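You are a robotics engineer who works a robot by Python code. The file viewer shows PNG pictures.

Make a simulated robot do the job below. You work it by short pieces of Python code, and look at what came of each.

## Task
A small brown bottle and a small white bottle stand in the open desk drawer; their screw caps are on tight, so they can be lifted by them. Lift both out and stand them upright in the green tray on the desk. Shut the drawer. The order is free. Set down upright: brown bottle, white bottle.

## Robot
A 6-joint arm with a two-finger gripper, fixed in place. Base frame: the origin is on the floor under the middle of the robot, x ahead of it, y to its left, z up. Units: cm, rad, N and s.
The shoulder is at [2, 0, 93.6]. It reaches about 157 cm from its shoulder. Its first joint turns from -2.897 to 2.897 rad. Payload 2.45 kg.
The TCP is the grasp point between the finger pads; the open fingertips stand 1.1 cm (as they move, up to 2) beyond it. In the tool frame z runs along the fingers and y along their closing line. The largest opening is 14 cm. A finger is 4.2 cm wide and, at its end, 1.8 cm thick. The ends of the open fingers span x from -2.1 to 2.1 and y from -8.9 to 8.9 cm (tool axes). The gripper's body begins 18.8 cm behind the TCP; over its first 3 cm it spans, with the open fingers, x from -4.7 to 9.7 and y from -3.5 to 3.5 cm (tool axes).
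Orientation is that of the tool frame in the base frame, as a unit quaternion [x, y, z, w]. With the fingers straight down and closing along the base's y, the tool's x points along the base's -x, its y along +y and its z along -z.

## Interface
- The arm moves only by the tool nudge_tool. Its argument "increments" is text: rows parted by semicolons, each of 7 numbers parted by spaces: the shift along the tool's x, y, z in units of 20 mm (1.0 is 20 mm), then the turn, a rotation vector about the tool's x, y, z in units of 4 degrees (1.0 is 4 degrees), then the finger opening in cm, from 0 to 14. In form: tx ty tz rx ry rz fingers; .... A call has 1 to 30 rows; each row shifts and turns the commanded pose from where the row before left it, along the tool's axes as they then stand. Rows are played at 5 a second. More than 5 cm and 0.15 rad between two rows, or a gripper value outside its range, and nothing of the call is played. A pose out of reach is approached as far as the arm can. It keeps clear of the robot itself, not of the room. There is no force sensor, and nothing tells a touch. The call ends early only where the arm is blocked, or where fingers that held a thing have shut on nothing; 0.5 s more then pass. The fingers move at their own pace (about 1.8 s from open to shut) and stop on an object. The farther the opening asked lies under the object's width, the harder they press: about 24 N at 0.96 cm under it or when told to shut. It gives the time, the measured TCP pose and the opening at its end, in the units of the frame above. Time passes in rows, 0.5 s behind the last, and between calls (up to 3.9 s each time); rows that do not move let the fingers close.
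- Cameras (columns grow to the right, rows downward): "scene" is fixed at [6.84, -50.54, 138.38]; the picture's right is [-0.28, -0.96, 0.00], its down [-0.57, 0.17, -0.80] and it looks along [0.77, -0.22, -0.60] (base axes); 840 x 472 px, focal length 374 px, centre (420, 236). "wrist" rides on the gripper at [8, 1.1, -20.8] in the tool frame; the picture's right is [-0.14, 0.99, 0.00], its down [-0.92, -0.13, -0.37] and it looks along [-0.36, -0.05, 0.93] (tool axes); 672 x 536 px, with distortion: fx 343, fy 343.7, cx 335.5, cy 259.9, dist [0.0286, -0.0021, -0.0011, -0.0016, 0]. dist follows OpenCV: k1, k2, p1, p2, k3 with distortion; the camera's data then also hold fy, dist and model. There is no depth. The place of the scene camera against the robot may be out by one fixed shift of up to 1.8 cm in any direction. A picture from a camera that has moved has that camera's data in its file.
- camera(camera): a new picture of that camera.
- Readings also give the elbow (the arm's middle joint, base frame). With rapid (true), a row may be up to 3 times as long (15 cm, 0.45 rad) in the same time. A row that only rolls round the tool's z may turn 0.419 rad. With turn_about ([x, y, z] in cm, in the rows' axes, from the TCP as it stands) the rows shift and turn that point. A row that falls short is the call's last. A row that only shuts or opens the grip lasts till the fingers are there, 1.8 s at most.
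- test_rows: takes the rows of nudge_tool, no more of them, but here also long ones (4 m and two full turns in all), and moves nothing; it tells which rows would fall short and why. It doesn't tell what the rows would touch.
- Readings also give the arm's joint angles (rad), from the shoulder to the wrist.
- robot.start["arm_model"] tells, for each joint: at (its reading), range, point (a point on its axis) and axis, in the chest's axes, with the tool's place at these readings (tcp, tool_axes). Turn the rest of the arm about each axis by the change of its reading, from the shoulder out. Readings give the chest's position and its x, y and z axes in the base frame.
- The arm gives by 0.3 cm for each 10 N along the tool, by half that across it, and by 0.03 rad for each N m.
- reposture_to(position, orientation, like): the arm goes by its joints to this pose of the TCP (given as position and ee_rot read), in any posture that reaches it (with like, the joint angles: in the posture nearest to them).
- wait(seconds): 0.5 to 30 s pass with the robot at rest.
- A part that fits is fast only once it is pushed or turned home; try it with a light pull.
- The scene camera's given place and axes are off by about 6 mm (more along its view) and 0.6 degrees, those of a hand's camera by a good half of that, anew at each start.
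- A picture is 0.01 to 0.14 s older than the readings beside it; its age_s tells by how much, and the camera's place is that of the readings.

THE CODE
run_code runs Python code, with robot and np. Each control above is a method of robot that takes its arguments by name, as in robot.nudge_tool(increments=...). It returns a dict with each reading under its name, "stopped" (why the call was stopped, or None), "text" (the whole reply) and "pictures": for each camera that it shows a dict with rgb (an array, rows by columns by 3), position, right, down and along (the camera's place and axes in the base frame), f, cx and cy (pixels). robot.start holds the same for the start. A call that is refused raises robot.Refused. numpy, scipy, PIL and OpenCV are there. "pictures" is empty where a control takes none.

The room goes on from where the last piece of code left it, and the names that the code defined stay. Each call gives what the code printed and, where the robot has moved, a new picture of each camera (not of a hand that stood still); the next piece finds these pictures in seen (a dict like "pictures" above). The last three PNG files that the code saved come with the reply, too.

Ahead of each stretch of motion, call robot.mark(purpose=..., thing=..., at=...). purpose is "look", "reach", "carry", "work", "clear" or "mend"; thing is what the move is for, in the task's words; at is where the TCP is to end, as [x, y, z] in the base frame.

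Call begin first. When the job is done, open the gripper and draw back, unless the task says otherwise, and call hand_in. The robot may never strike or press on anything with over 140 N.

Request:
begin()

```text
The code runs in /workdir/runs/start0.
time: 0.0
position: [32.3, -68.41, 111.21]
ee_rot: [0.0, 1.0, 0.0, 0.0]
grip_width: 13.99
joint angles: [1.154, 0.255, 0.0, 1.712, 0.0, 1.175, -1.154]
elbow: [11.03, -20.35, 160.07]
chest position: [0.12, 0.02, 93.63]
chest axes: [[1.0, 0.0, 0.0], [0.0, 1.0, 0.0001], [0.0, -0.0001, 1.0]]
at 0 s; pictures: scene, wrist
```

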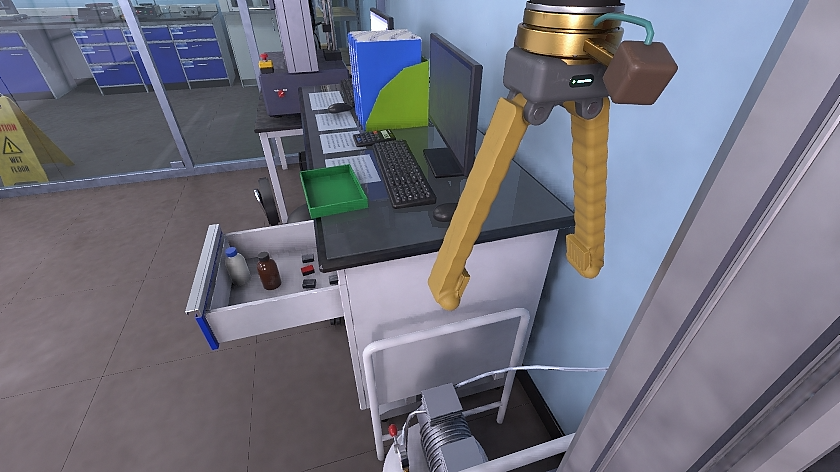

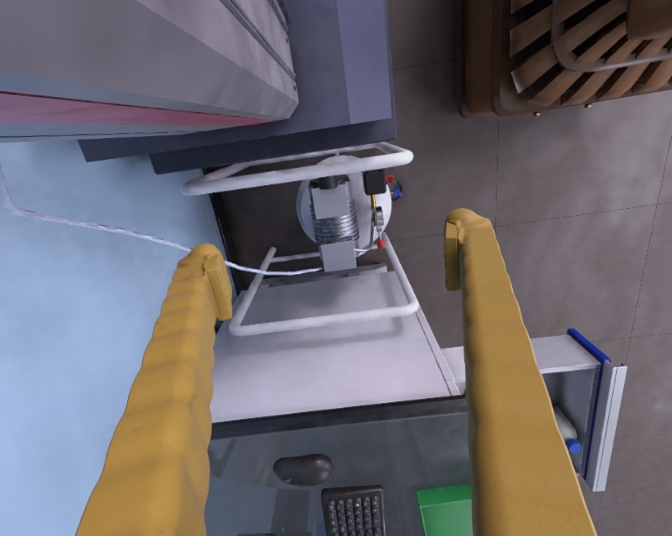

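```python
import numpy as np, cv2
from PIL import Image
s=robot.start
for k,v in s.items():
    if k!='pictures': print(k,v)
for k,p in s['pictures'].items():
    print(k,{a:b for a,b in p.items() if a!='rgb'})
def crop(p,box,sc,name):
    im=Image.fromarray(p['rgb'] if isinstance(p,dict) else p).crop(box)
    im=im.resize((int(im.width*sc),int(im.height*sc)),Image.BICUBIC); im.save(name)
crop(s['pictures']['scene'],(170,150,400,360),5,'a.png')
crop(s['pictures']['wrist'],(400,300,672,536),4,'b.png')
```

```text
stopped None
text time: 0.0
position: [32.3, -68.41, 111.21]
ee_rot: [0.0, 1.0, 0.0, 0.0]
grip_width: 13.99
joint angles: [1.154, 0.255, 0.0, 1.712, 0.0, 1.175, -1.154]
elbow: [11.03, -20.35, 160.07]
chest position: [0.12, 0.02, 93.63]
chest axes: [[1.0, 0.0, 0.0], [0.0, 1.0, 0.0001], [0.0, -0.0001, 1.0]]
time 0.0
position [32.3, -68.41, 111.21]
ee_rot [0.0, 1.0, 0.0, 0.0]
grip_width 13.99
joint angles [1.154, 0.255, 0.0, 1.712, 0.0, 1.175, -1.154]
elbow [11.03, -20.35, 160.07]
chest position [0.12, 0.02, 93.63]
chest axes [[1.0, 0.0, 0.0], [0.0, 1.0, 0.0001], [0.0, -0.0001, 1.0]]
arm_model {'at': [1.15419, 0.25412, 0.0, 1.71304, -0.00017, 1.17443, -1.15401], 'range': [[-2.86234, 2.86234], [-1.46608, 2.05949], [0.0, 0.0], [0.03491, 2.56563], [-2.86234, 2.86234], [-2.00713, 2.00713], [-3.00197, 3.00197]], 'point': [[2.0, 0.01, -21.69], [2.0, 0.01, 0.03], [4.13, -4.82, 20.35], [11.0, -20.34, 66.57], [18.32, -36.88, 64.21], [32.28, -68.43, 49.78], [32.28, -68.44, 42.78]], 'axis': [[0.0, -0.0001, -1.0], [0.9145, 0.4047, 0.0], [0.0, 0.0, 0.0], [0.9145, 0.4047, 0.0], [0.3733, -0.8436, -0.3859], [0.9144, 0.4047, -0.0001], [-0.0001, -0.0002, -1.0]], 'slides': [False, False, False, False, False, False, False], 'tcp': [32.28, -68.44, 17.78], 'tool_axes': [[-1.0, 0.0002, 0.0001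], [0.0002, 1.0, -0.0002], [-0.0001, -0.0002, -1.0]]}
scene {'position': array([  6.84, -50.54, 138.38]), 'right': array([-0.2795, -0.9601,  0.    ]), 'down': array([-0.5737,  0.167 , -0.8019]), 'along': array([ 0.7699, -0.2242, -0.5975]), 'f': 373.9, 'cx': 420.0, 'cy': 236.0, 'age_s': 0.127}
wrist {'position': array([ 24.31, -67.48, 132.1 ]), 'right': array([ 0.1369,  0.9906, -0.001 ]), 'down': array([ 0.9208, -0.1268,  0.3688]), 'along': array([ 0.3652, -0.0514, -0.9296]), 'f': 343.0, 'cx': 335.5, 'cy': 259.9, 'fy': 343.7, 'dist': array([ 0.0286, -0.0021, -0.0011, -0.0016,  0.    ]), 'model': 'radial', 'age_s': 0.031}
at 0 s; pictures: a.png, b.png
```

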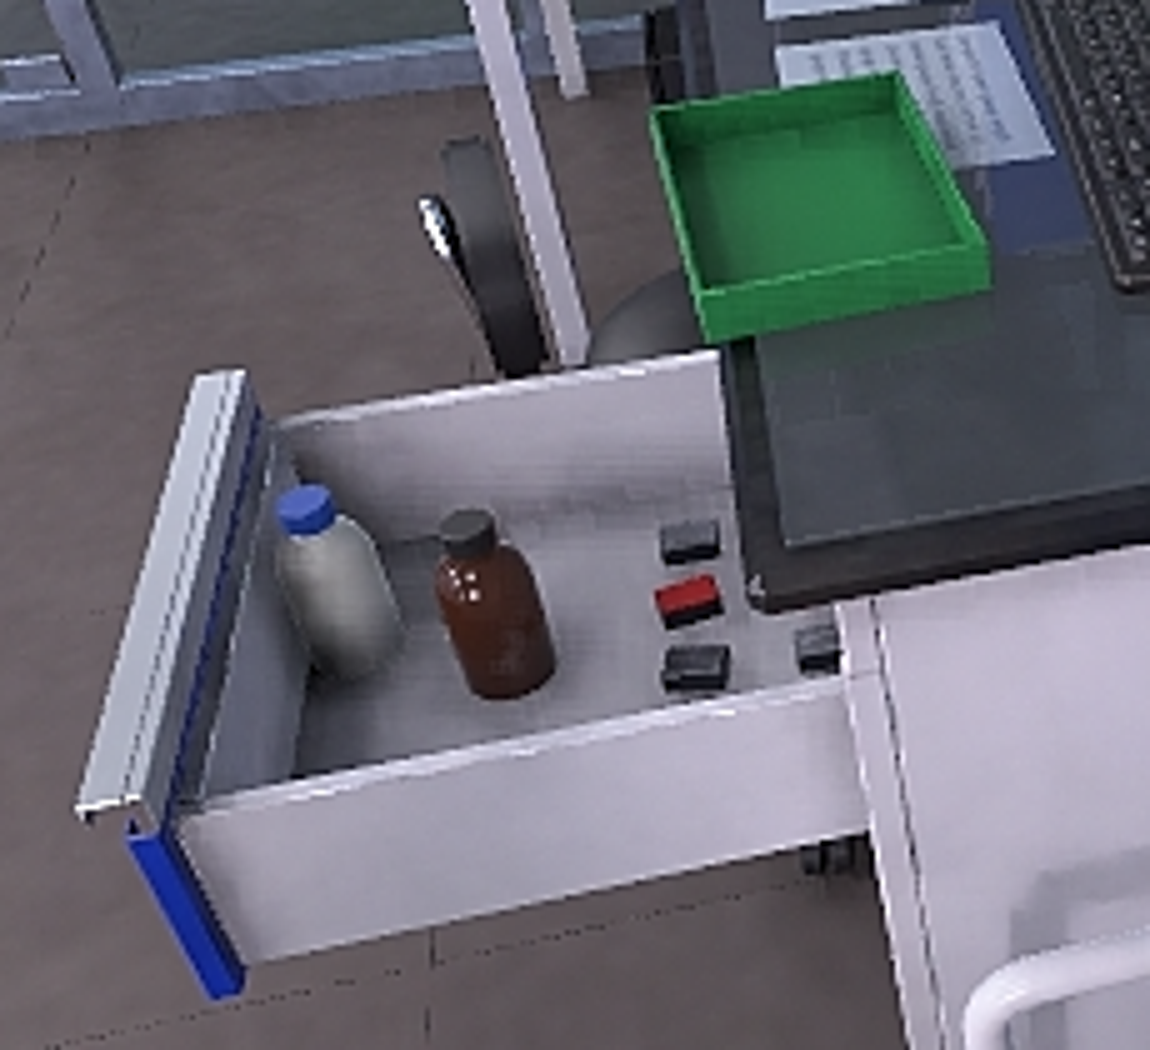

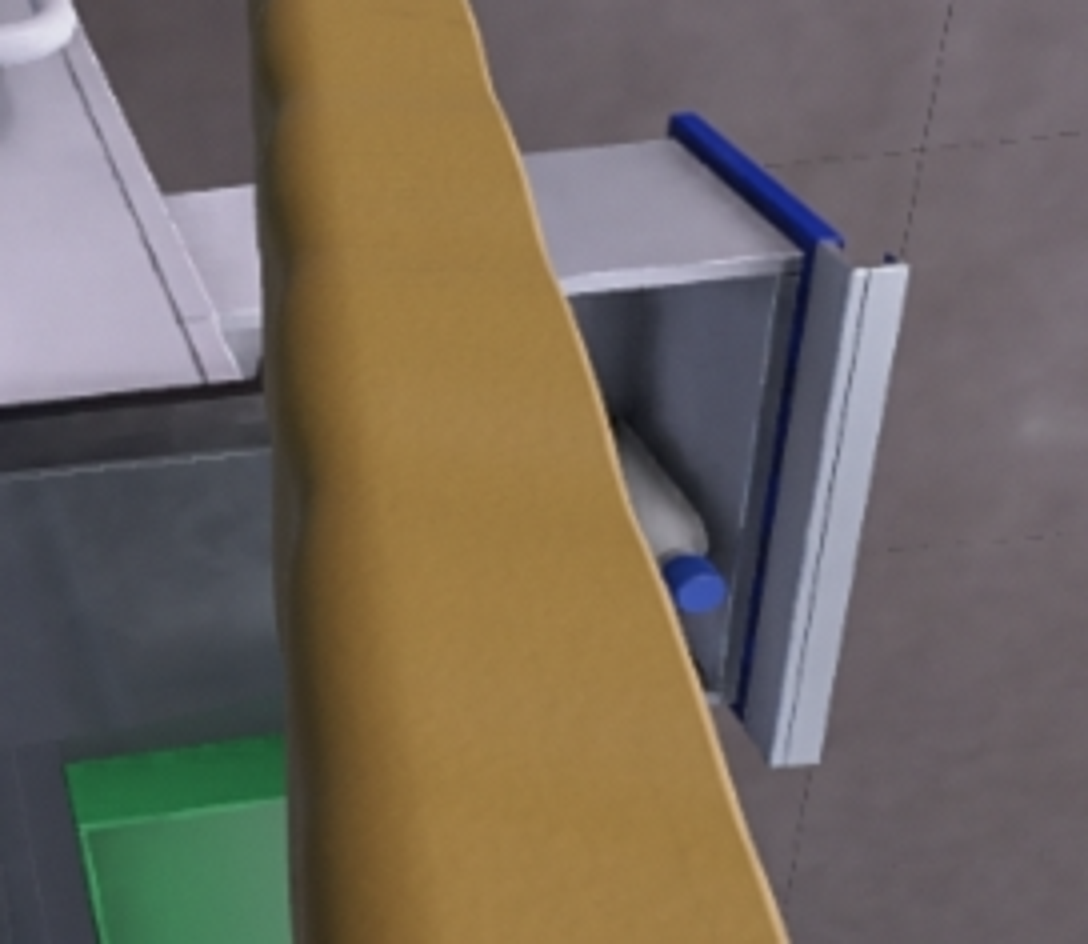

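```python
from scipy.spatial.transform import Rotation as Rot
np.set_printoptions(precision=2,suppress=True)
def ray(p,u,v):
    if 'dist' in p:
        K=np.array([[p['f'],0,p['cx']],[0,p['fy'],p['cy']],[0,0,1.]])
        x,y=cv2.undistortPoints(np.array([[[u,v]]],float),K,np.array(p['dist'],float))[0,0]
    else:
        x,y=(u-p['cx'])/p['f'],(v-p['cy'])/p['f']
    d=x*np.array(p['right'])+y*np.array(p['down'])+np.array(p['along'])
    return np.array(p['position'],float),d/np.linalg.norm(d)
def proj(p,X):
    X=np.atleast_2d(np.array(X,float))-p['position']
    c=np.stack([X@p['right'],X@p['down'],X@p['along']],1)
    if 'dist' in p:
        K=np.array([[p['f'],0,p['cx']],[0,p['fy'],p['cy']],[0,0,1.]])
        return cv2.projectPoints(c,np.zeros(3),np.zeros(3),K,np.array(p['dist'],float))[0][:,0]
    return np.stack([c[:,0]/c[:,2]*p['f']+p['cx'],c[:,1]/c[:,2]*p['f']+p['cy']],1)
def tri(*rs):
    A=np.zeros((3,3));b=np.zeros(3)
    for o,d in rs:
        M=np.eye(3)-np.outer(d,d);A+=M;b+=M@o
    X=np.linalg.solve(A,b)
    return X,[round(float(np.linalg.norm(np.cross(X-o,d))),2) for o,d in rs]
def onz(r,z):
    o,d=r;return o+d*(z-o[2])/d[2]
S0=s['pictures']['scene'];W0=s['pictures']['wrist']
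sa=lambda x,y:ray(S0,170+x/5-.5,150+y/5-.5)
wb=lambda x,y:ray(W0,400+x/4-.5,300+y/4-.5)
for n,a,b in [('bluecap',(305,500),(700,592)),('handle near out',(78,808),(908,266)),('handle far out',(196,375),(820,762)),('handle far in',(245,371),(772,765)),('front bottom',(213,998),(692,114)),('tray near right top',(988,248),(80,828)),('tray near right bot',(990,290),(66,766)),('desk corner',(752,590),(268,400)),('cab top',(838,605),(243,377))]:
    print(n,*tri(sa(*a),wb(*b)))
```

```text
bluecap [101.82 -21.91  72.1 ] [0.42, 0.42]
handle near out [ 78.23 -15.08  73.57] [0.32, 0.32]
handle far out [114.11 -15.02  73.95] [0.48, 0.48]
handle far in [114.19 -17.68  73.78] [0.57, 0.57]
front bottom [ 79.09 -15.91  58.13] [0.34, 0.34]
tray near right top [ 94.12 -60.97  86.92] [0.67, 0.67]
tray near right bot [ 94.77 -60.93  83.7 ] [0.53, 0.53]
desk corner [ 85.8  -46.06  71.87] [0.48, 0.48]
cab top [ 76.35 -50.1   78.73] [0.22, 0.22]
at 0 s; pictures: none, as the robot has not moved
```

```python
for n,a,z in [('tray NL top',(697,293),86.5),('tray NR',(988,248),86.5),('tray FL',(651,108),86.5),('tray FR',(897,70),86.5),('tray NL bot',(708,342),83.3),('desk corner top',(752,590),83),('desk edge',(722,350),83),
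 ('white cap',(305,500),72),('white base',(355,640),60),('brown cap',(467,524),71),('brown cap',(467,524),70),('brown base',(512,662),60),('brown base',(512,662),59),
 ('near wall top',(180,818),71),('near wall top',(840,680),71),('far wall top',(275,425),71),('far wall top',(718,355),71),('red',(688,592),61),('side bottom',(866,832),59),('side bottom',(245,965),59)]:
    print(n,onz(sa(*a),z))
crop(S0,(280,0,620,280),4,'a.png')
```

```text
tray NL top [ 93.27 -45.85  86.5 ]
tray NR [ 93.52 -61.03  86.5 ]
tray FL [115.44 -44.23  86.5 ]
tray FR [116.5  -59.23  86.5 ]
tray NL bot [ 93.51 -45.87  83.3 ]
desk corner top [ 73.16 -46.63  83.  ]
desk edge [ 93.   -46.51  83.  ]
white cap [101.24 -22.1   72.  ]
white base [102.79 -21.4   60.  ]
brown cap [ 97.77 -30.71  71.  ]
brown cap [ 99.12 -30.42  70.  ]
brown base [ 98.09 -30.65  60.  ]
brown base [ 99.25 -30.4   59.  ]
near wall top [ 78.56 -18.65  71.  ]
near wall top [ 79.2  -49.61  71.  ]
far wall top [110.96 -19.12  71.  ]
far wall top [111.16 -45.36  71.  ]
red [100.42 -41.25  61.  ]
side bottom [ 79.64 -49.51  59.  ]
side bottom [ 79.61 -17.79  59.  ]
at 0 s; pictures: a.png
```

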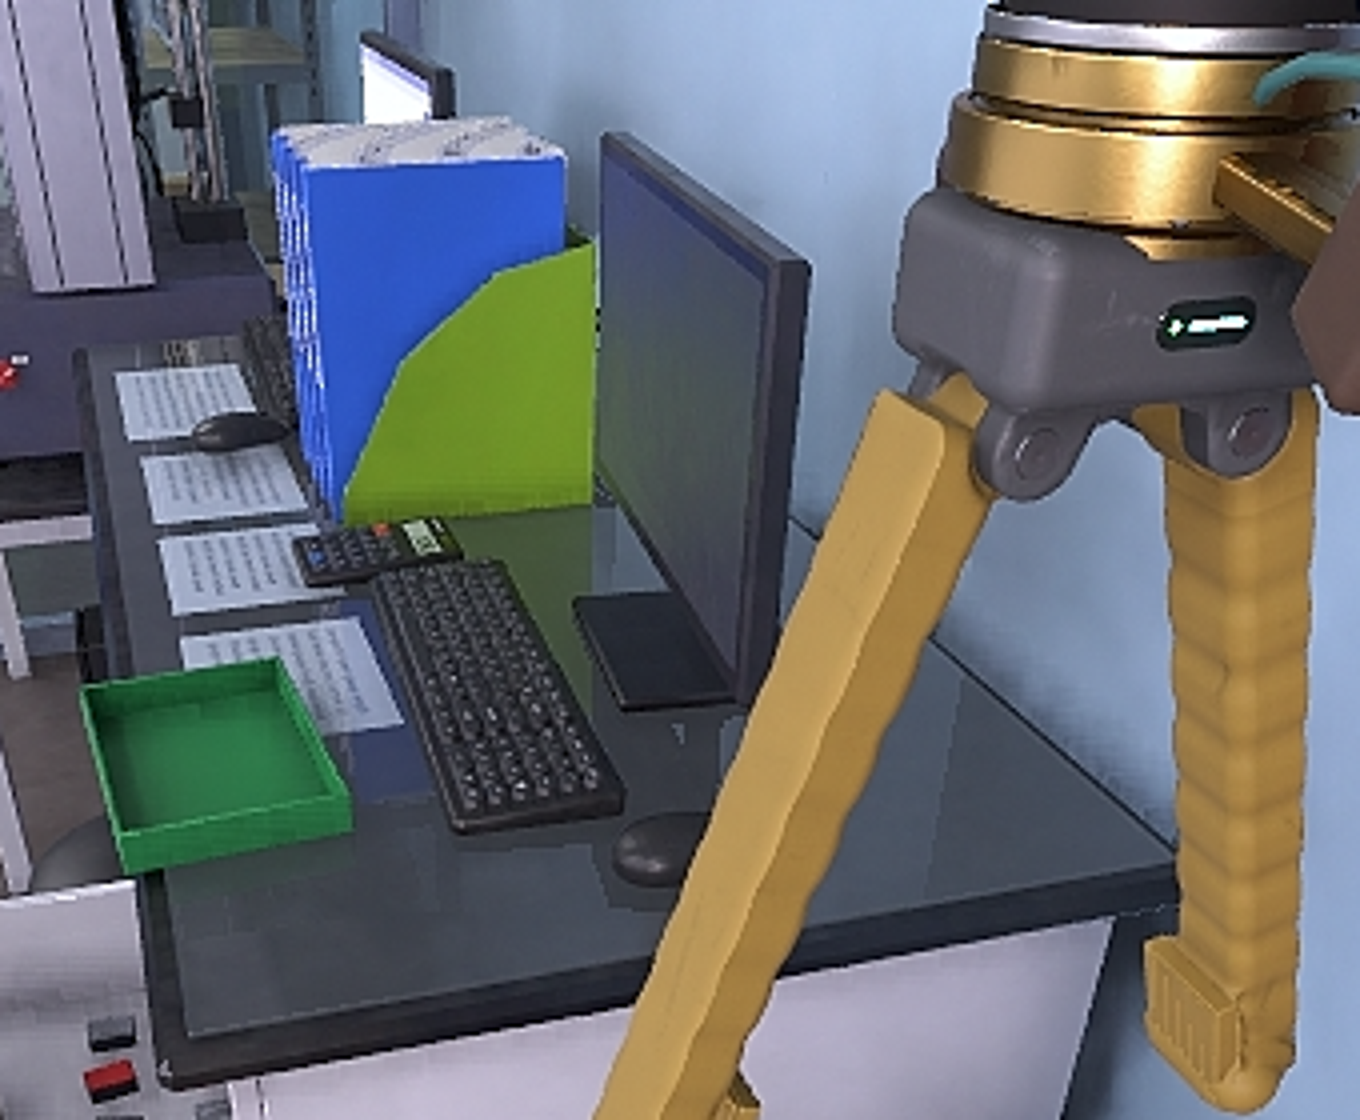

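```python
from scipy.spatial.transform import Slerp
from scipy.interpolate import splprep, splev
cmd={'p':np.array(s['position'],float),'R':Rot.from_quat(s['ee_rot']),'g':14.0}
def rounded(pts,r):
    pts=[np.array(p,float) for p in pts]; out=[pts[0]]
    rs=r if hasattr(r,'__len__') else [r]*(len(pts)-2)
    for i in range(1,len(pts)-1):
        a,b,c=pts[i-1:i+2]; la,lc=np.linalg.norm(a-b),np.linalg.norm(c-b)
        ra=min(rs[i-1],la*(1 if i==1 else .5)); rc=min(rs[i-1],lc*(1 if i==len(pts)-2 else .5))
        A=b+(a-b)/la*ra; C=b+(c-b)/lc*rc
        for t in np.linspace(0,1,20): out.append((1-t)**2*A+2*t*(1-t)*b+t*t*C)
    out.append(pts[-1]); return np.array(out)
def plan(pts,R=None,g=None,vmax=4.0,acc=1.0,dec=None,r=5,rspan=(0,1),gspan=(0,1),nmin=2):
    P=rounded([cmd['p']]+list(pts),r); d=np.r_[0,np.cumsum(np.linalg.norm(np.diff(P,axis=0),axis=1))]; L=d[-1]
    dec=dec or acc; n=nmin
    while True:
        i=np.arange(n); v=np.minimum(np.minimum((i+.7)*acc,(n-i-.3)*dec),vmax)
        if v.sum()>=L: break
        n+=1
    u=np.cumsum(v)/v.sum()
    R1=R if R is not None else cmd['R']; g1=g if g is not None else cmd['g']
    sl=Slerp([0,1],Rot.concatenate([cmd['R'],R1]))
    f=lambda x,sp:float(np.clip((x-sp[0])/(sp[1]-sp[0]),0,1))
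    return [(np.array([np.interp(x*L,d,P[:,k]) for k in range(3)]),sl(f(x,rspan)),cmd['g']+(g1-cmd['g'])*f(x,gspan)) for x in u]
def rows(poses):
    p,R=cmd['p'],cmd['R']; out=[]
    for q,Q,g in poses:
        t=R.inv().apply(q-p)/2; w=(R.inv()*Q).as_rotvec()
        assert np.linalg.norm(t)*2<=5 and np.linalg.norm(w)<=.15,(t,w)
        out.append(' '.join('%.4f'%x for x in np.r_[t,np.degrees(w)/4])+' %.2f'%g); p,R=q,Q
    return '; '.join(out)
log=[]
def go(poses):
    assert len(poses)<=30,len(poses)
    r=robot.nudge_tool(increments=rows(poses))
    cmd['p'],cmd['R'],cmd['g']=poses[-1]
    print('rows',len(poses),'stopped',r['stopped'],'\n',r['text'],'\n aim',cmd['p'],'err',np.array(r['position'])-cmd['p'],'rot err deg',np.degrees((Rot.from_quat(r['ee_rot'])*cmd['R'].inv()).as_rotvec()))
    log.append(r); return r
RG=Rot.from_matrix(np.array([[0,1,0],[1,0,0],[0,0,-1.]]).T)
pl=plan([(98.7,-30.5,98),(98.7,-30.5,90)],R=RG,g=8,vmax=4.5,r=[14],rspan=(0.02,.9),gspan=(.1,.8))
print(len(pl)); print(robot.test_rows(increments=rows(pl))['text'])
```

```text
23
every row is in reach
at 0 s; pictures: scene, wrist
```

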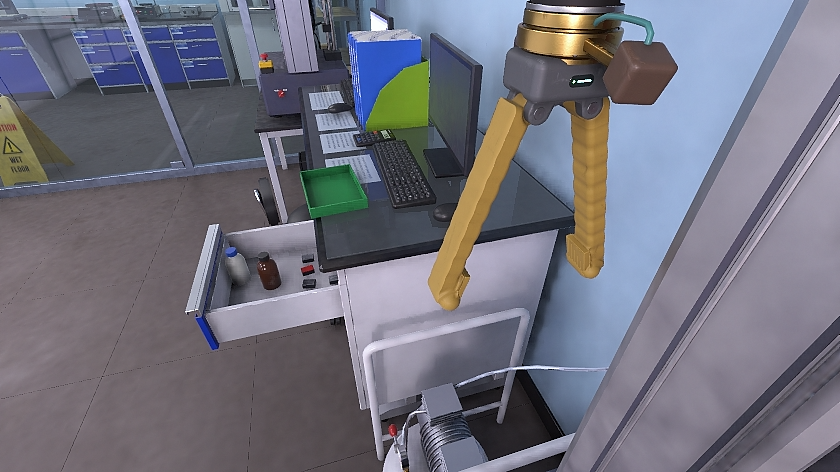

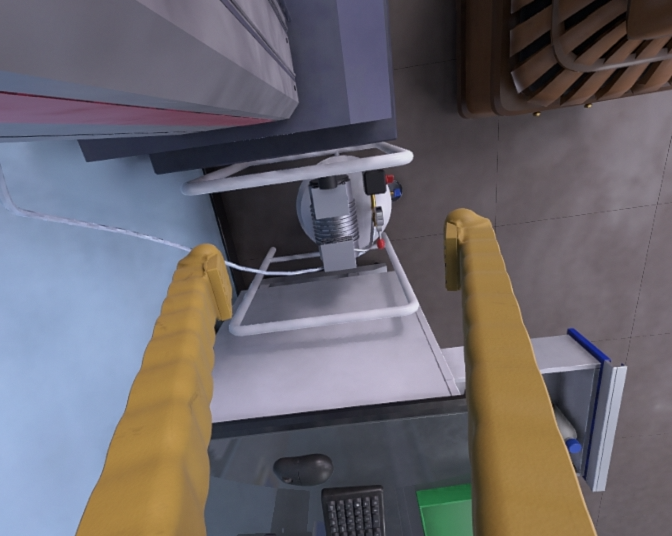

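```python
robot.mark(purpose="reach",thing="brown bottle",at=[98.7,-30.5,70.0])
r=go(pl)
```

```text
rows 23 stopped None 
 time: 5.2
position: [98.71, -30.5, 90.12]
ee_rot: [0.708, 0.706, -0.001, -0.001]
grip_width: 8.12
joint angles: [0.305, 0.73, 0.0, 1.307, -0.002, 1.107, 1.267]
elbow: [50.16, -15.22, 142.42]
joints allow a turn about the tool's z of: [1.745, -4.189]
chest position: [0.13, 0.03, 93.63]
chest axes: [[1.0, 0.0, -0.0001], [0.0, 1.0, 0.0], [0.0001, 0.0, 1.0]] 
 aim [ 98.7 -30.5  90. ] err [0.01 0.   0.12] rot err deg [ 0.    0.16 -0.16]
at 5 s; pictures: scene, wrist
```

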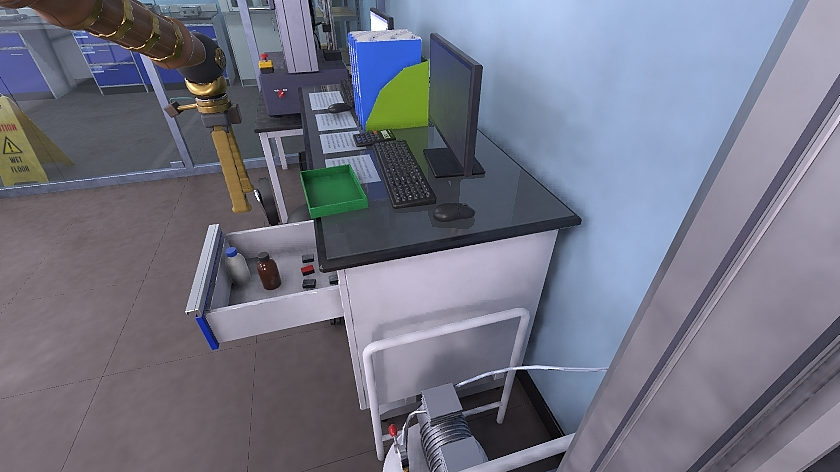

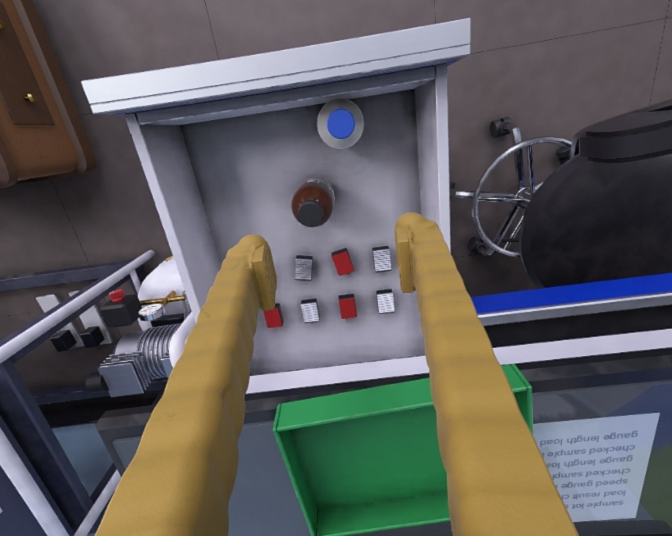

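```python
S1,W1=seen['scene'],seen['wrist']
print({a:b for a,b in W1.items() if a!='rgb'})
crop(W1,(260,80,400,240),7,'a.png')
crop(S1,(210,170,300,300),9,'b.png')
crop(W1,(250,340,560,536),4,'c.png')
print(proj(S1,[[98.71,-30.5,90.12],[98.71-4,-30.5,90.12],[98.71+4,-30.5,90.12]]))
```

```text
{'position': array([ 99.89, -22.58, 110.79]), 'right': array([ 0.99, -0.14, -0.  ]), 'down': array([-0.13, -0.92,  0.37]), 'along': array([-0.05, -0.36, -0.93]), 'f': 343.0, 'cx': 335.5, 'cy': 259.9, 'fy': 343.7, 'dist': array([ 0.03, -0.  , -0.  , -0.  ,  0.  ]), 'model': 'radial', 'age_s': 0.022}
[[243.35 194.08]
 [241.98 202.  ]
 [244.63 186.65]]
at 5 s; pictures: a.png, b.png, c.png
```

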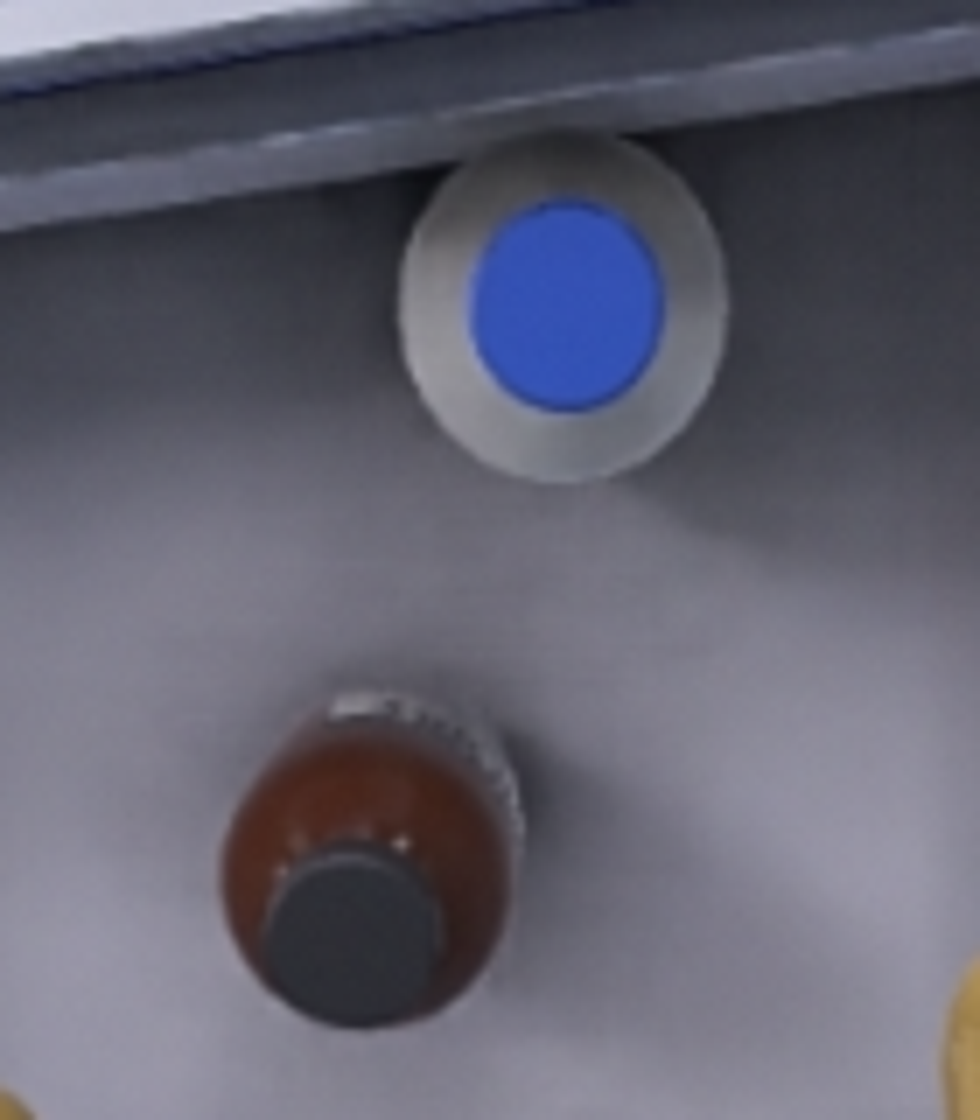

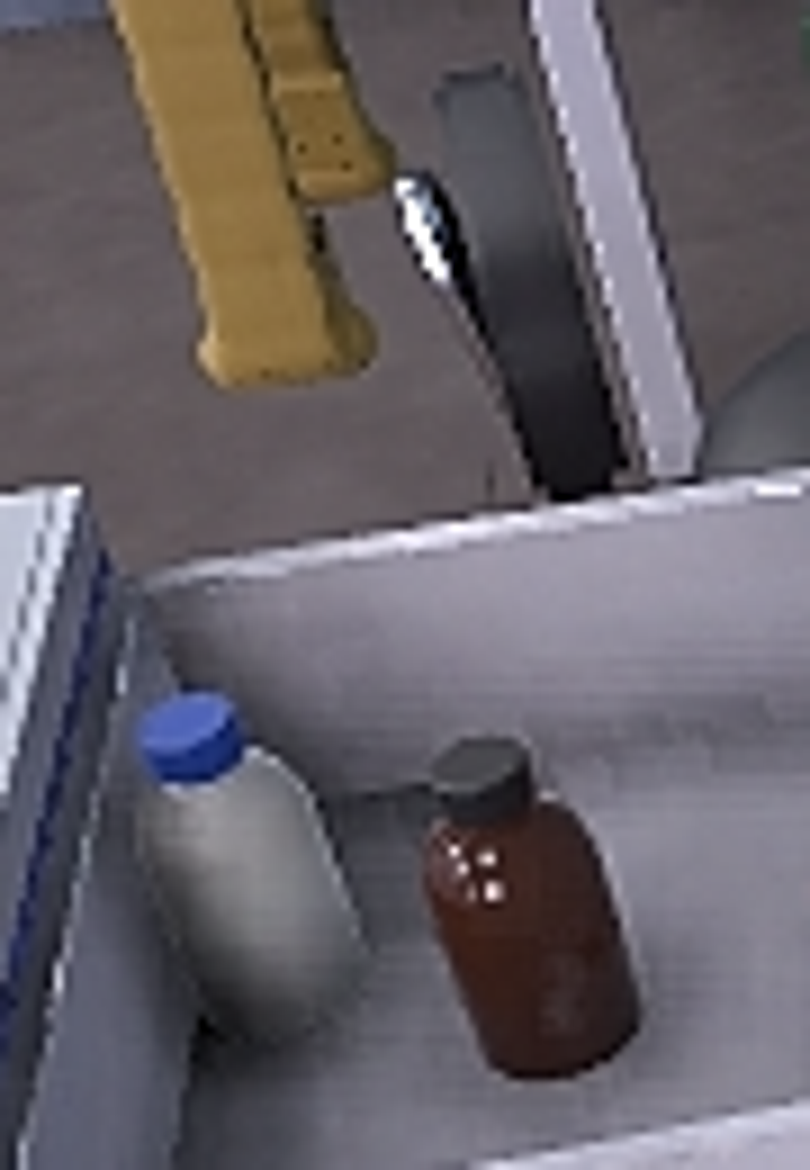

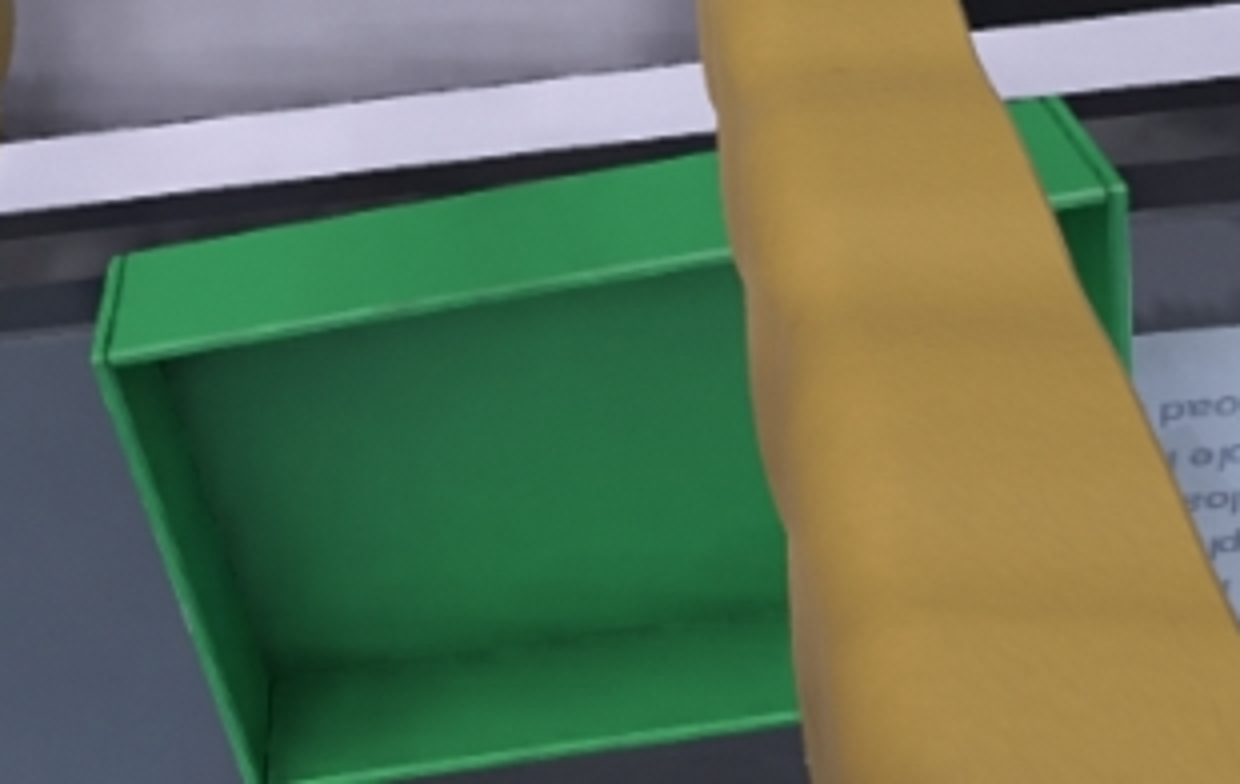

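```python
wa=lambda x,y:ray(W1,260+x/7-.5,80+y/7-.5)
wc=lambda x,y:ray(W1,250+x/4-.5,340+y/4-.5)
sb=lambda x,y:ray(S1,210+x/9-.5,170+y/9-.5)
print('blue S',*tri(wa(567,305),sb(188,722)));print('blue W',*tri(wa(567,305),wb(700,592)))
print('brown',*tri(wa(350,940),sb(480,767)))
print('tray NL top',*tri(wc(93,360),sa(697,293)))
print('tray NL bot',*tri(wc(110,257),sa(708,342)))
print('tray FL top',*tri(wc(1127,188),sa(651,108)))
print('tray NR top',*tri(wc(255,795),sa(988,248)),*tri(wc(255,795),wb(80,828)))
print('handle near out',*tri(ray(W1,82,81),sa(78,808)),*tri(ray(W1,82,81),wb(908,266)))
print('handle far out',*tri(ray(W1,470,18),sa(196,375)),*tri(ray(W1,470,18),wb(820,762)))
print('handle far in',*tri(ray(W1,470,54),sa(245,371)),*tri(ray(W1,470,54),wb(772,765)))
print('red',*tri(ray(W1,343,263),sa(686,592)))
```

```text
blue S [100.28 -22.51  72.64] [0.16, 0.16]
blue W [100.35 -22.73  73.72] [0.08, 0.08]
brown [ 95.49 -31.37  72.64] [0.22, 0.22]
tray NL top [ 90.9  -46.17  88.14] [0.26, 0.26]
tray NL bot [ 90.79 -46.19  85.21] [0.23, 0.23]
tray FL top [112.83 -44.54  88.01] [0.28, 0.28]
tray NR top [ 91.97 -61.06  87.89] [0.46, 0.46] [ 92.34 -60.96  88.64] [0.2, 0.2]
handle near out [ 76.92 -15.84  74.34] [0.12, 0.12] [ 77.34 -16.05  74.97] [0.02, 0.02]
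handle far out [112.74 -15.67  74.24] [0.2, 0.2] [112.29 -16.14  75.68] [0.02, 0.02]
handle far in [112.85 -18.34  73.97] [0.25, 0.25] [112.35 -18.77  75.62] [0.01, 0.01]
red [ 98.1  -41.63  63.14] [0.29, 0.29]
at 5 s; pictures: none, as the robot has not moved
```

```python
robot.mark(purpose="reach",thing="brown bottle",at=[95.5,-31.3,72.5])
r=go(plan([(95.5,-31.3,79)],g=7,vmax=3))
W2=r['pictures'].get('wrist') if r['pictures'] else None
print(list(r['pictures']))
```

```text
rows 7 stopped None 
 time: 6.9
position: [95.54, -31.47, 79.16]
ee_rot: [0.708, 0.706, -0.001, -0.001]
grip_width: 7.17
joint angles: [0.323, 0.766, 0.0, 1.454, 0.0, 0.923, 1.248]
elbow: [51.27, -16.72, 140.75]
joints allow a turn about the tool's z of: [1.745, -4.189]
chest position: [0.13, 0.03, 93.63]
chest axes: [[1.0, 0.0, -0.0001], [0.0, 1.0, 0.0], [0.0001, 0.0, 1.0]] 
 aim [ 95.5 -31.3  79. ] err [ 0.04 -0.17  0.16] rot err deg [ 0.    0.16 -0.16]
[]
at 7 s; pictures: scene, wrist
```

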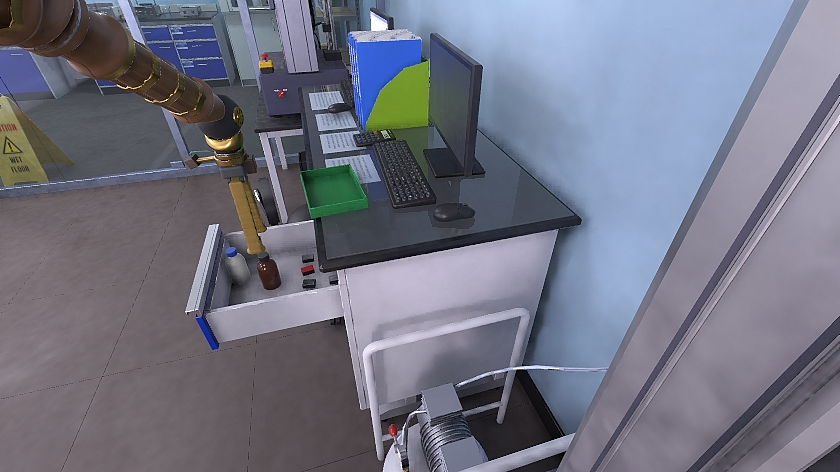

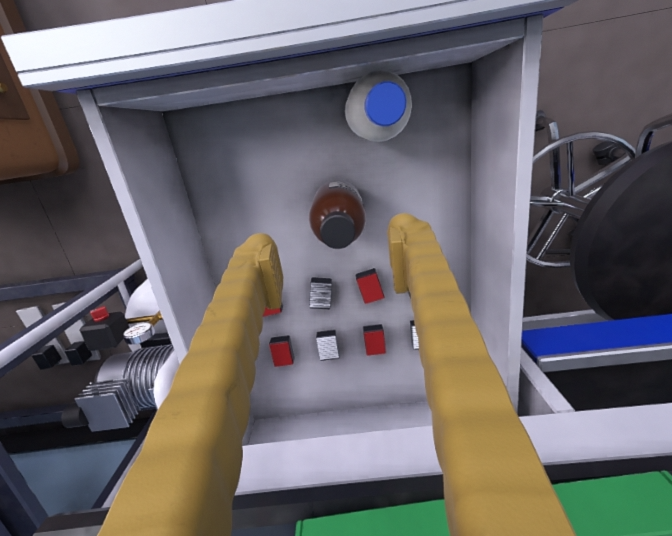

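```python
S2,W2=seen['scene'],seen['wrist']
print({a:b for a,b in W2.items() if a!='rgb'})
crop(W2,(230,60,450,320),5,'a.png')
crop(S2,(220,200,300,300),11,'b.png')
crop(W2,(0,0,672,536),2,'c.png')
```

```text
{'position': array([ 96.82, -23.38,  99.99]), 'right': array([ 0.99, -0.14, -0.  ]), 'down': array([-0.13, -0.92,  0.37]), 'along': array([-0.05, -0.36, -0.93]), 'f': 343.0, 'cx': 335.5, 'cy': 259.9, 'fy': 343.7, 'dist': array([ 0.03, -0.  , -0.  , -0.  ,  0.  ]), 'model': 'radial', 'age_s': 0.041}
at 7 s; pictures: a.png, b.png, c.png
```

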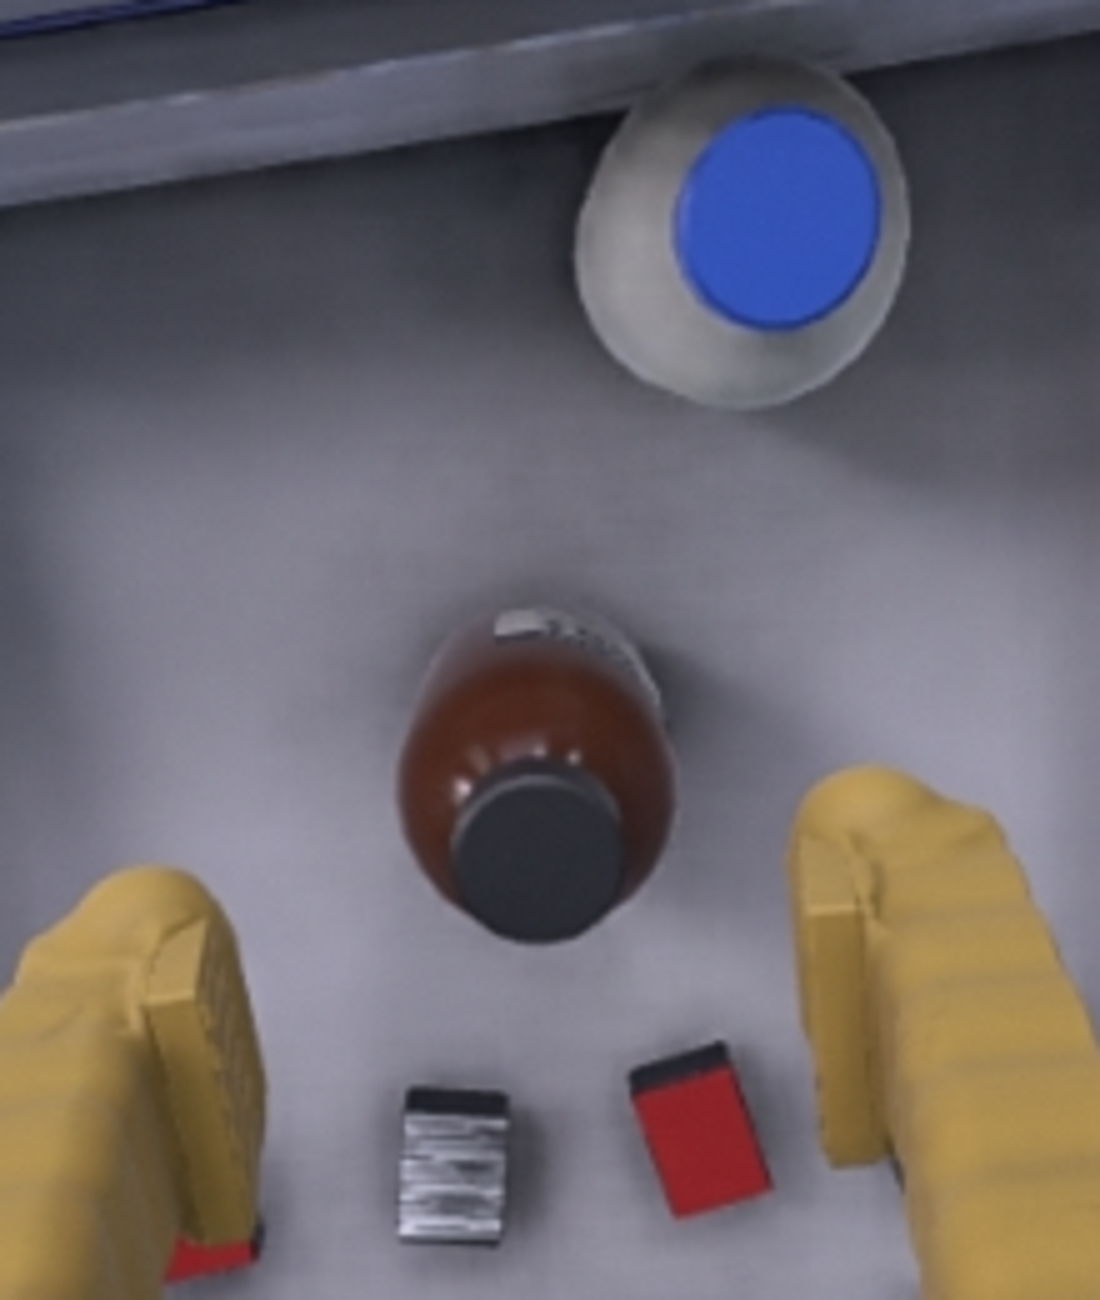

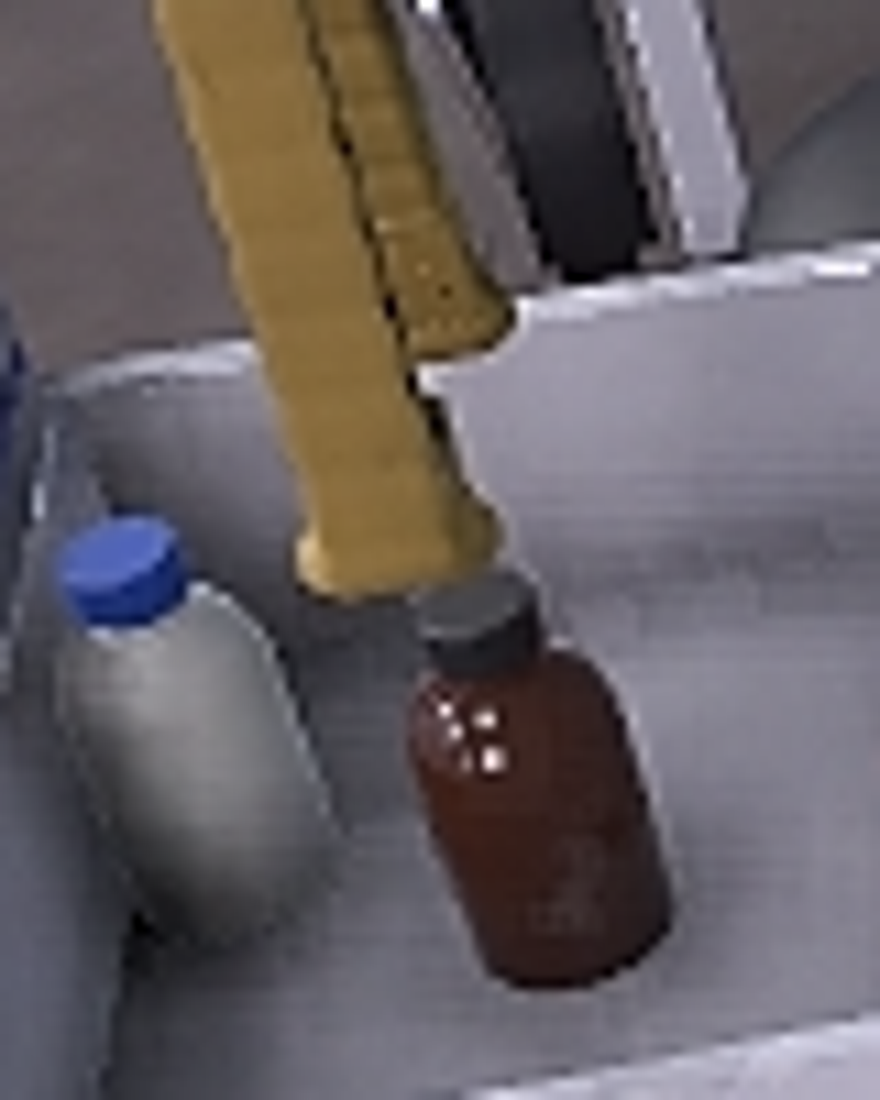

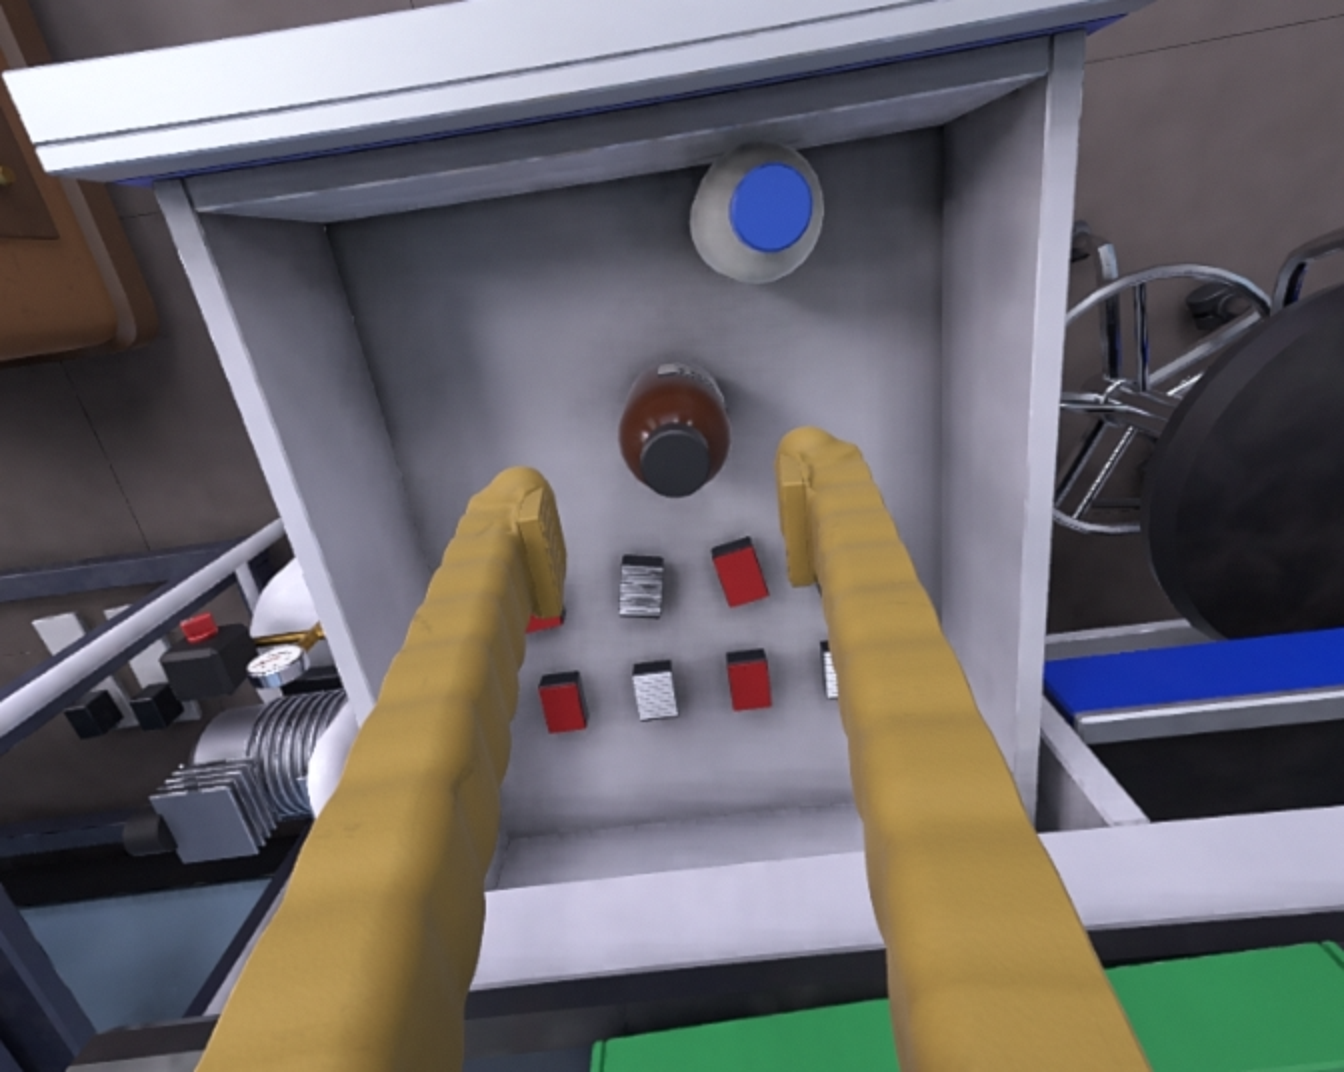

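```python
from scipy.optimize import least_squares
px=lambda x0,y0,sc:(lambda x,y:(x0+x/sc-.5,y0+y/sc-.5))
pSa=px(170,150,5);pWb=px(400,300,4);pWa=px(260,80,7);pWc=px(250,340,4);pSb=px(210,170,9);p2a=px(230,60,5);pS2=px(220,200,11);p2c=px(0,0,2)
views={'S':S0,'W0':W0,'W1':W1,'W2':W2}
obs={
'blue':{'S':pSb(188,722),'W0':pWb(700,592),'W1':pWa(568,305),'W2':p2a(784,215)},
'brown':{'S':pSb(480,767),'W1':pWa(350,940),'W2':p2a(538,857)},
'hNO':{'S':pSa(78,808),'W0':pWb(908,266),'W1':(81.5,80.5),'W2':p2c(2,72)},
'hNI':{'S':pSa(140,798),'W0':pWb(852,270),'W1':(92.5,113),'W2':p2c(47,172)},
'hFO':{'S':pSa(196,375),'W0':pWb(820,762),'W1':(470,18)},
'hFI':{'S':pSa(245,371),'W0':pWb(772,765),'W1':(470,54)},
'tNLt':{'S':pSa(697,293),'W1':pWc(93,360)},
'tNLb':{'S':pSa(708,342),'W1':pWc(110,257),'W2':p2c(593,1042)},
'tFLt':{'S':pSa(651,108),'W1':pWc(1127,188)},
'tFLb':{'W1':pWc(1057,97),'W2':p2c(1334,941)},
'tNRt':{'S':pSa(988,248),'W0':pWb(80,828)},
'tNRb':{'S':pSa(990,290),'W0':pWb(66,766)},
'red':{'S':pSa(686,592),'W1':(342.5,263),'W2':p2a(704,1140)},
'floorN':{'W1':(181,125),'W2':p2c(326,224)},
'floorF':{'W1':(414,89),'W2':p2c(944,125)},
'wallN':{'S':pSa(180,822),'W0':pWb(803,256),'W1':(125.5,115),'W2':p2c(153,183)},
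}
def adj(p,d):
    M=np.stack([p['right'],p['down'],p['along']],1); U,_,Vt=np.linalg.svd(M); M=U@Vt
    q=dict(p); q['position']=np.array(p['position'])+M@d[:3]; M2=M@Rot.from_rotvec(np.radians(d[3:])).as_matrix()
    q['right'],q['down'],q['along']=M2.T; return q
def toolpt(r,t): return np.array(r['position'])+Rot.from_quat(r['ee_rot']).apply(t)
def ba(extra=None):
    names=list(obs); wv=[k for k in views if k!='S']
    X0=np.concatenate([tri(*[ray(views[v],*uv) for v,uv in obs[n].items()])[0] for n in names])
    def un(x):
        V={'S':adj(S0,x[:6])}
        for i,k in enumerate(wv): V[k]=adj(views[k],x[6:12]+x[15+6*i:21+6*i])
        return V,dict(zip(names,x[15+6*len(wv):].reshape(-1,3)))
    def res(x):
        V,P=un(x); e=[x[:3]/1.1,x[3:6]/.5,x[6:9]/.25,x[9:12]/.3,(x[12:15]-[1.5,1.5,0])/[.5,.7,.3]]
        for i in range(len(wv)): e.append(x[15+6*i:21+6*i]/[.08,.08,.08,.08,.08,.08])
        for n in names:
            for v,uv in obs[n].items(): e.append((proj(V[v],P[n])[0]-uv)/(.5 if v=='S' else .7))
        for r_,uv in [(log[0],pSb(288,345)),(log[1],pS2(398,548))]:
            e.append((proj(V['S'],toolpt(r_,[0,-(r_['grip_width']/2+.9),.9]))[0]-uv)/1.0)
        a,b,c=x[12:15];w=log[1]['grip_width']/2+c
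        for t,uv in [((a,-w,-b),(197,995)),((-a,-w,-b),(252,1240)),((a,w,-b),(808,908)),((-a,w,-b),(825,1166))]:
            e.append((proj(V['W2'],toolpt(log[1],t))[0]-p2a(*uv))/2)
        e.append((P['tNLt'][:2]-P['tNLb'][:2])/.1); e.append((P['tFLt'][:2]-P['tFLb'][:2])/.1); e.append((P['tNRt'][:2]-P['tNRb'][:2])/.1)
        e.append(np.array([P['tNLt'][2]-P['tFLt'][2],P['tNLt'][2]-P['tNRt'][2],P['tNLb'][2]-P['tFLb'][2],P['tNLb'][2]-P['tNRb'][2],P['hNO'][2]-P['hFO'][2],P['hNI'][2]-P['hFI'][2],P['floorN'][2]-P['floorF'][2]])/.05)
        if extra: e+=extra(V,P)
        return np.concatenate(e)
    o=least_squares(res,np.r_[np.zeros(12),1.5,1.5,0,np.zeros(6*len(wv)),X0],loss='soft_l1')
    sd=np.sqrt(np.diag(np.linalg.inv(o.jac.T@o.jac)))[15+6*len(wv):].reshape(-1,3)
    V,P=un(o.x); print('cost',o.cost,'S',o.x[:6],'W',o.x[6:12],'pad',o.x[12:15])
    for n,d in zip(names,sd): print(n,P[n],d,{v:round(float(np.linalg.norm(proj(V[v],P[n])[0]-uv)),1) for v,uv in obs[n].items()})
    return V,P,o.x
V,P,xx=ba()
```

```text
cost 12.841002923356623 S [-0.13 -0.24 -0.06  0.09  0.18 -0.13] W [ 0.05 -0.01  0.34  0.39  0.05  0.06] pad [ 1.6   2.25 -0.12]
blue [100.56 -22.54  72.67] [0.1  0.18 0.25] {'S': 0.1, 'W0': 0.2, 'W1': 0.5, 'W2': 0.3}
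brown [ 95.79 -31.39  72.67] [0.08 0.16 0.26] {'S': 0.0, 'W1': 0.3, 'W2': 0.2}
hNO [ 77.22 -15.86  74.36] [0.14 0.2  0.22] {'S': 0.2, 'W0': 0.6, 'W1': 0.5, 'W2': 0.2}
hNI [ 77.14 -18.55  74.28] [0.13 0.2  0.22] {'S': 0.6, 'W0': 0.1, 'W1': 0.5, 'W2': 0.4}
hFO [112.85 -15.78  74.36] [0.16 0.21 0.23] {'S': 0.2, 'W0': 0.3, 'W1': 0.1}
hFI [112.9  -18.47  74.28] [0.16 0.2  0.23] {'S': 0.4, 'W0': 0.5, 'W1': 0.3}
tNLt [ 91.18 -46.17  88.01] [0.09 0.15 0.22] {'S': 0.3, 'W1': 0.2}
tNLb [ 91.12 -46.15  85.13] [0.08 0.15 0.22] {'S': 0.3, 'W1': 0.4, 'W2': 0.1}
tFLt [113.   -44.53  88.01] [0.14 0.17 0.23] {'S': 0.3, 'W1': 0.1}
tFLb [113.   -44.52  85.13] [0.14 0.17 0.22] {'W1': 0.2, 'W2': 0.1}
tNRt [ 92.14 -61.04  88.01] [0.23 0.13 0.23] {'S': 0.9, 'W0': 0.3}
tNRb [ 92.16 -61.02  85.13] [0.22 0.13 0.23] {'S': 0.3, 'W0': 0.3}
red [ 98.36 -41.61  63.09] [0.1  0.17 0.3 ] {'S': 0.2, 'W1': 0.2, 'W2': 0.1}
floorN [ 79.96 -19.96  62.05] [0.34 0.21 0.76] {'W1': 0.3, 'W2': 0.3}
floorF [110.35 -19.88  62.05] [0.27 0.21 0.76] {'W1': 0.1, 'W2': 0.0}
wallN [ 78.44 -18.79  71.37] [0.13 0.2  0.24] {'S': 1.1, 'W0': 0.6, 'W1': 0.6, 'W2': 0.4}
at 7 s; pictures: none, as the robot has not moved
```

```python
from PIL import ImageDraw
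def over(p,rgb,box,sc,circs,name):
    im=Image.fromarray(rgb).crop(box); im=im.resize((im.width*sc,im.height*sc),Image.BICUBIC); d=ImageDraw.Draw(im)
    t=np.linspace(0,2*np.pi,60)
    for c,z,r_,col in circs:
        uv=(proj(p,np.c_[c[0]+r_*np.cos(t),c[1]+r_*np.sin(t),z+0*t])+.5-box[:2])*sc
        d.line([tuple(a) for a in uv],fill=col)
    im.save(name)
for n,a,b in [('brown',(455,865),(622,850)),('blue',(692,225),(878,205))]:
    print(n,'cap dia',np.linalg.norm(onz(ray(V['W2'],*p2a(*a)),72.67)-onz(ray(V['W2'],*p2a(*b)),72.67)))
print('brown body',np.linalg.norm(onz(ray(V['W2'],*p2a(398,795)),69)-onz(ray(V['W2'],*p2a(676,785)),69)))
print('white body',np.linalg.norm(onz(ray(V['W1'],*pWa(398,315)),69)-onz(ray(V['W1'],*pWa(729,298)),69)))
B,Wh=P['brown'],P['blue']
cs=[(B,72.67,1.36,'yellow'),(B,71.1,1.36,'yellow'),(B,68.5,2.55,'cyan'),(B,61.8,2.55,'lime'),(Wh,72.67,1.36,'yellow'),(Wh,71.1,1.36,'yellow'),(Wh,68.5,2.65,'cyan'),(Wh,61.8,2.65,'lime')]
over(V['S'],S0['rgb'],(215,238,295,298),16,cs,'a.png')
over(V['W2'],W2['rgb'],(290,60,430,260),6,cs,'b.png')
over(V['W0'],W0['rgb'],(540,390,600,465),12,cs[4:],'c.png')
```

```text
brown cap dia 2.734377846076743
blue cap dia 2.640239069713536
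brown body 5.076694256900147
white body 5.305408507959167
at 7 s; pictures: a.png, b.png, c.png
```

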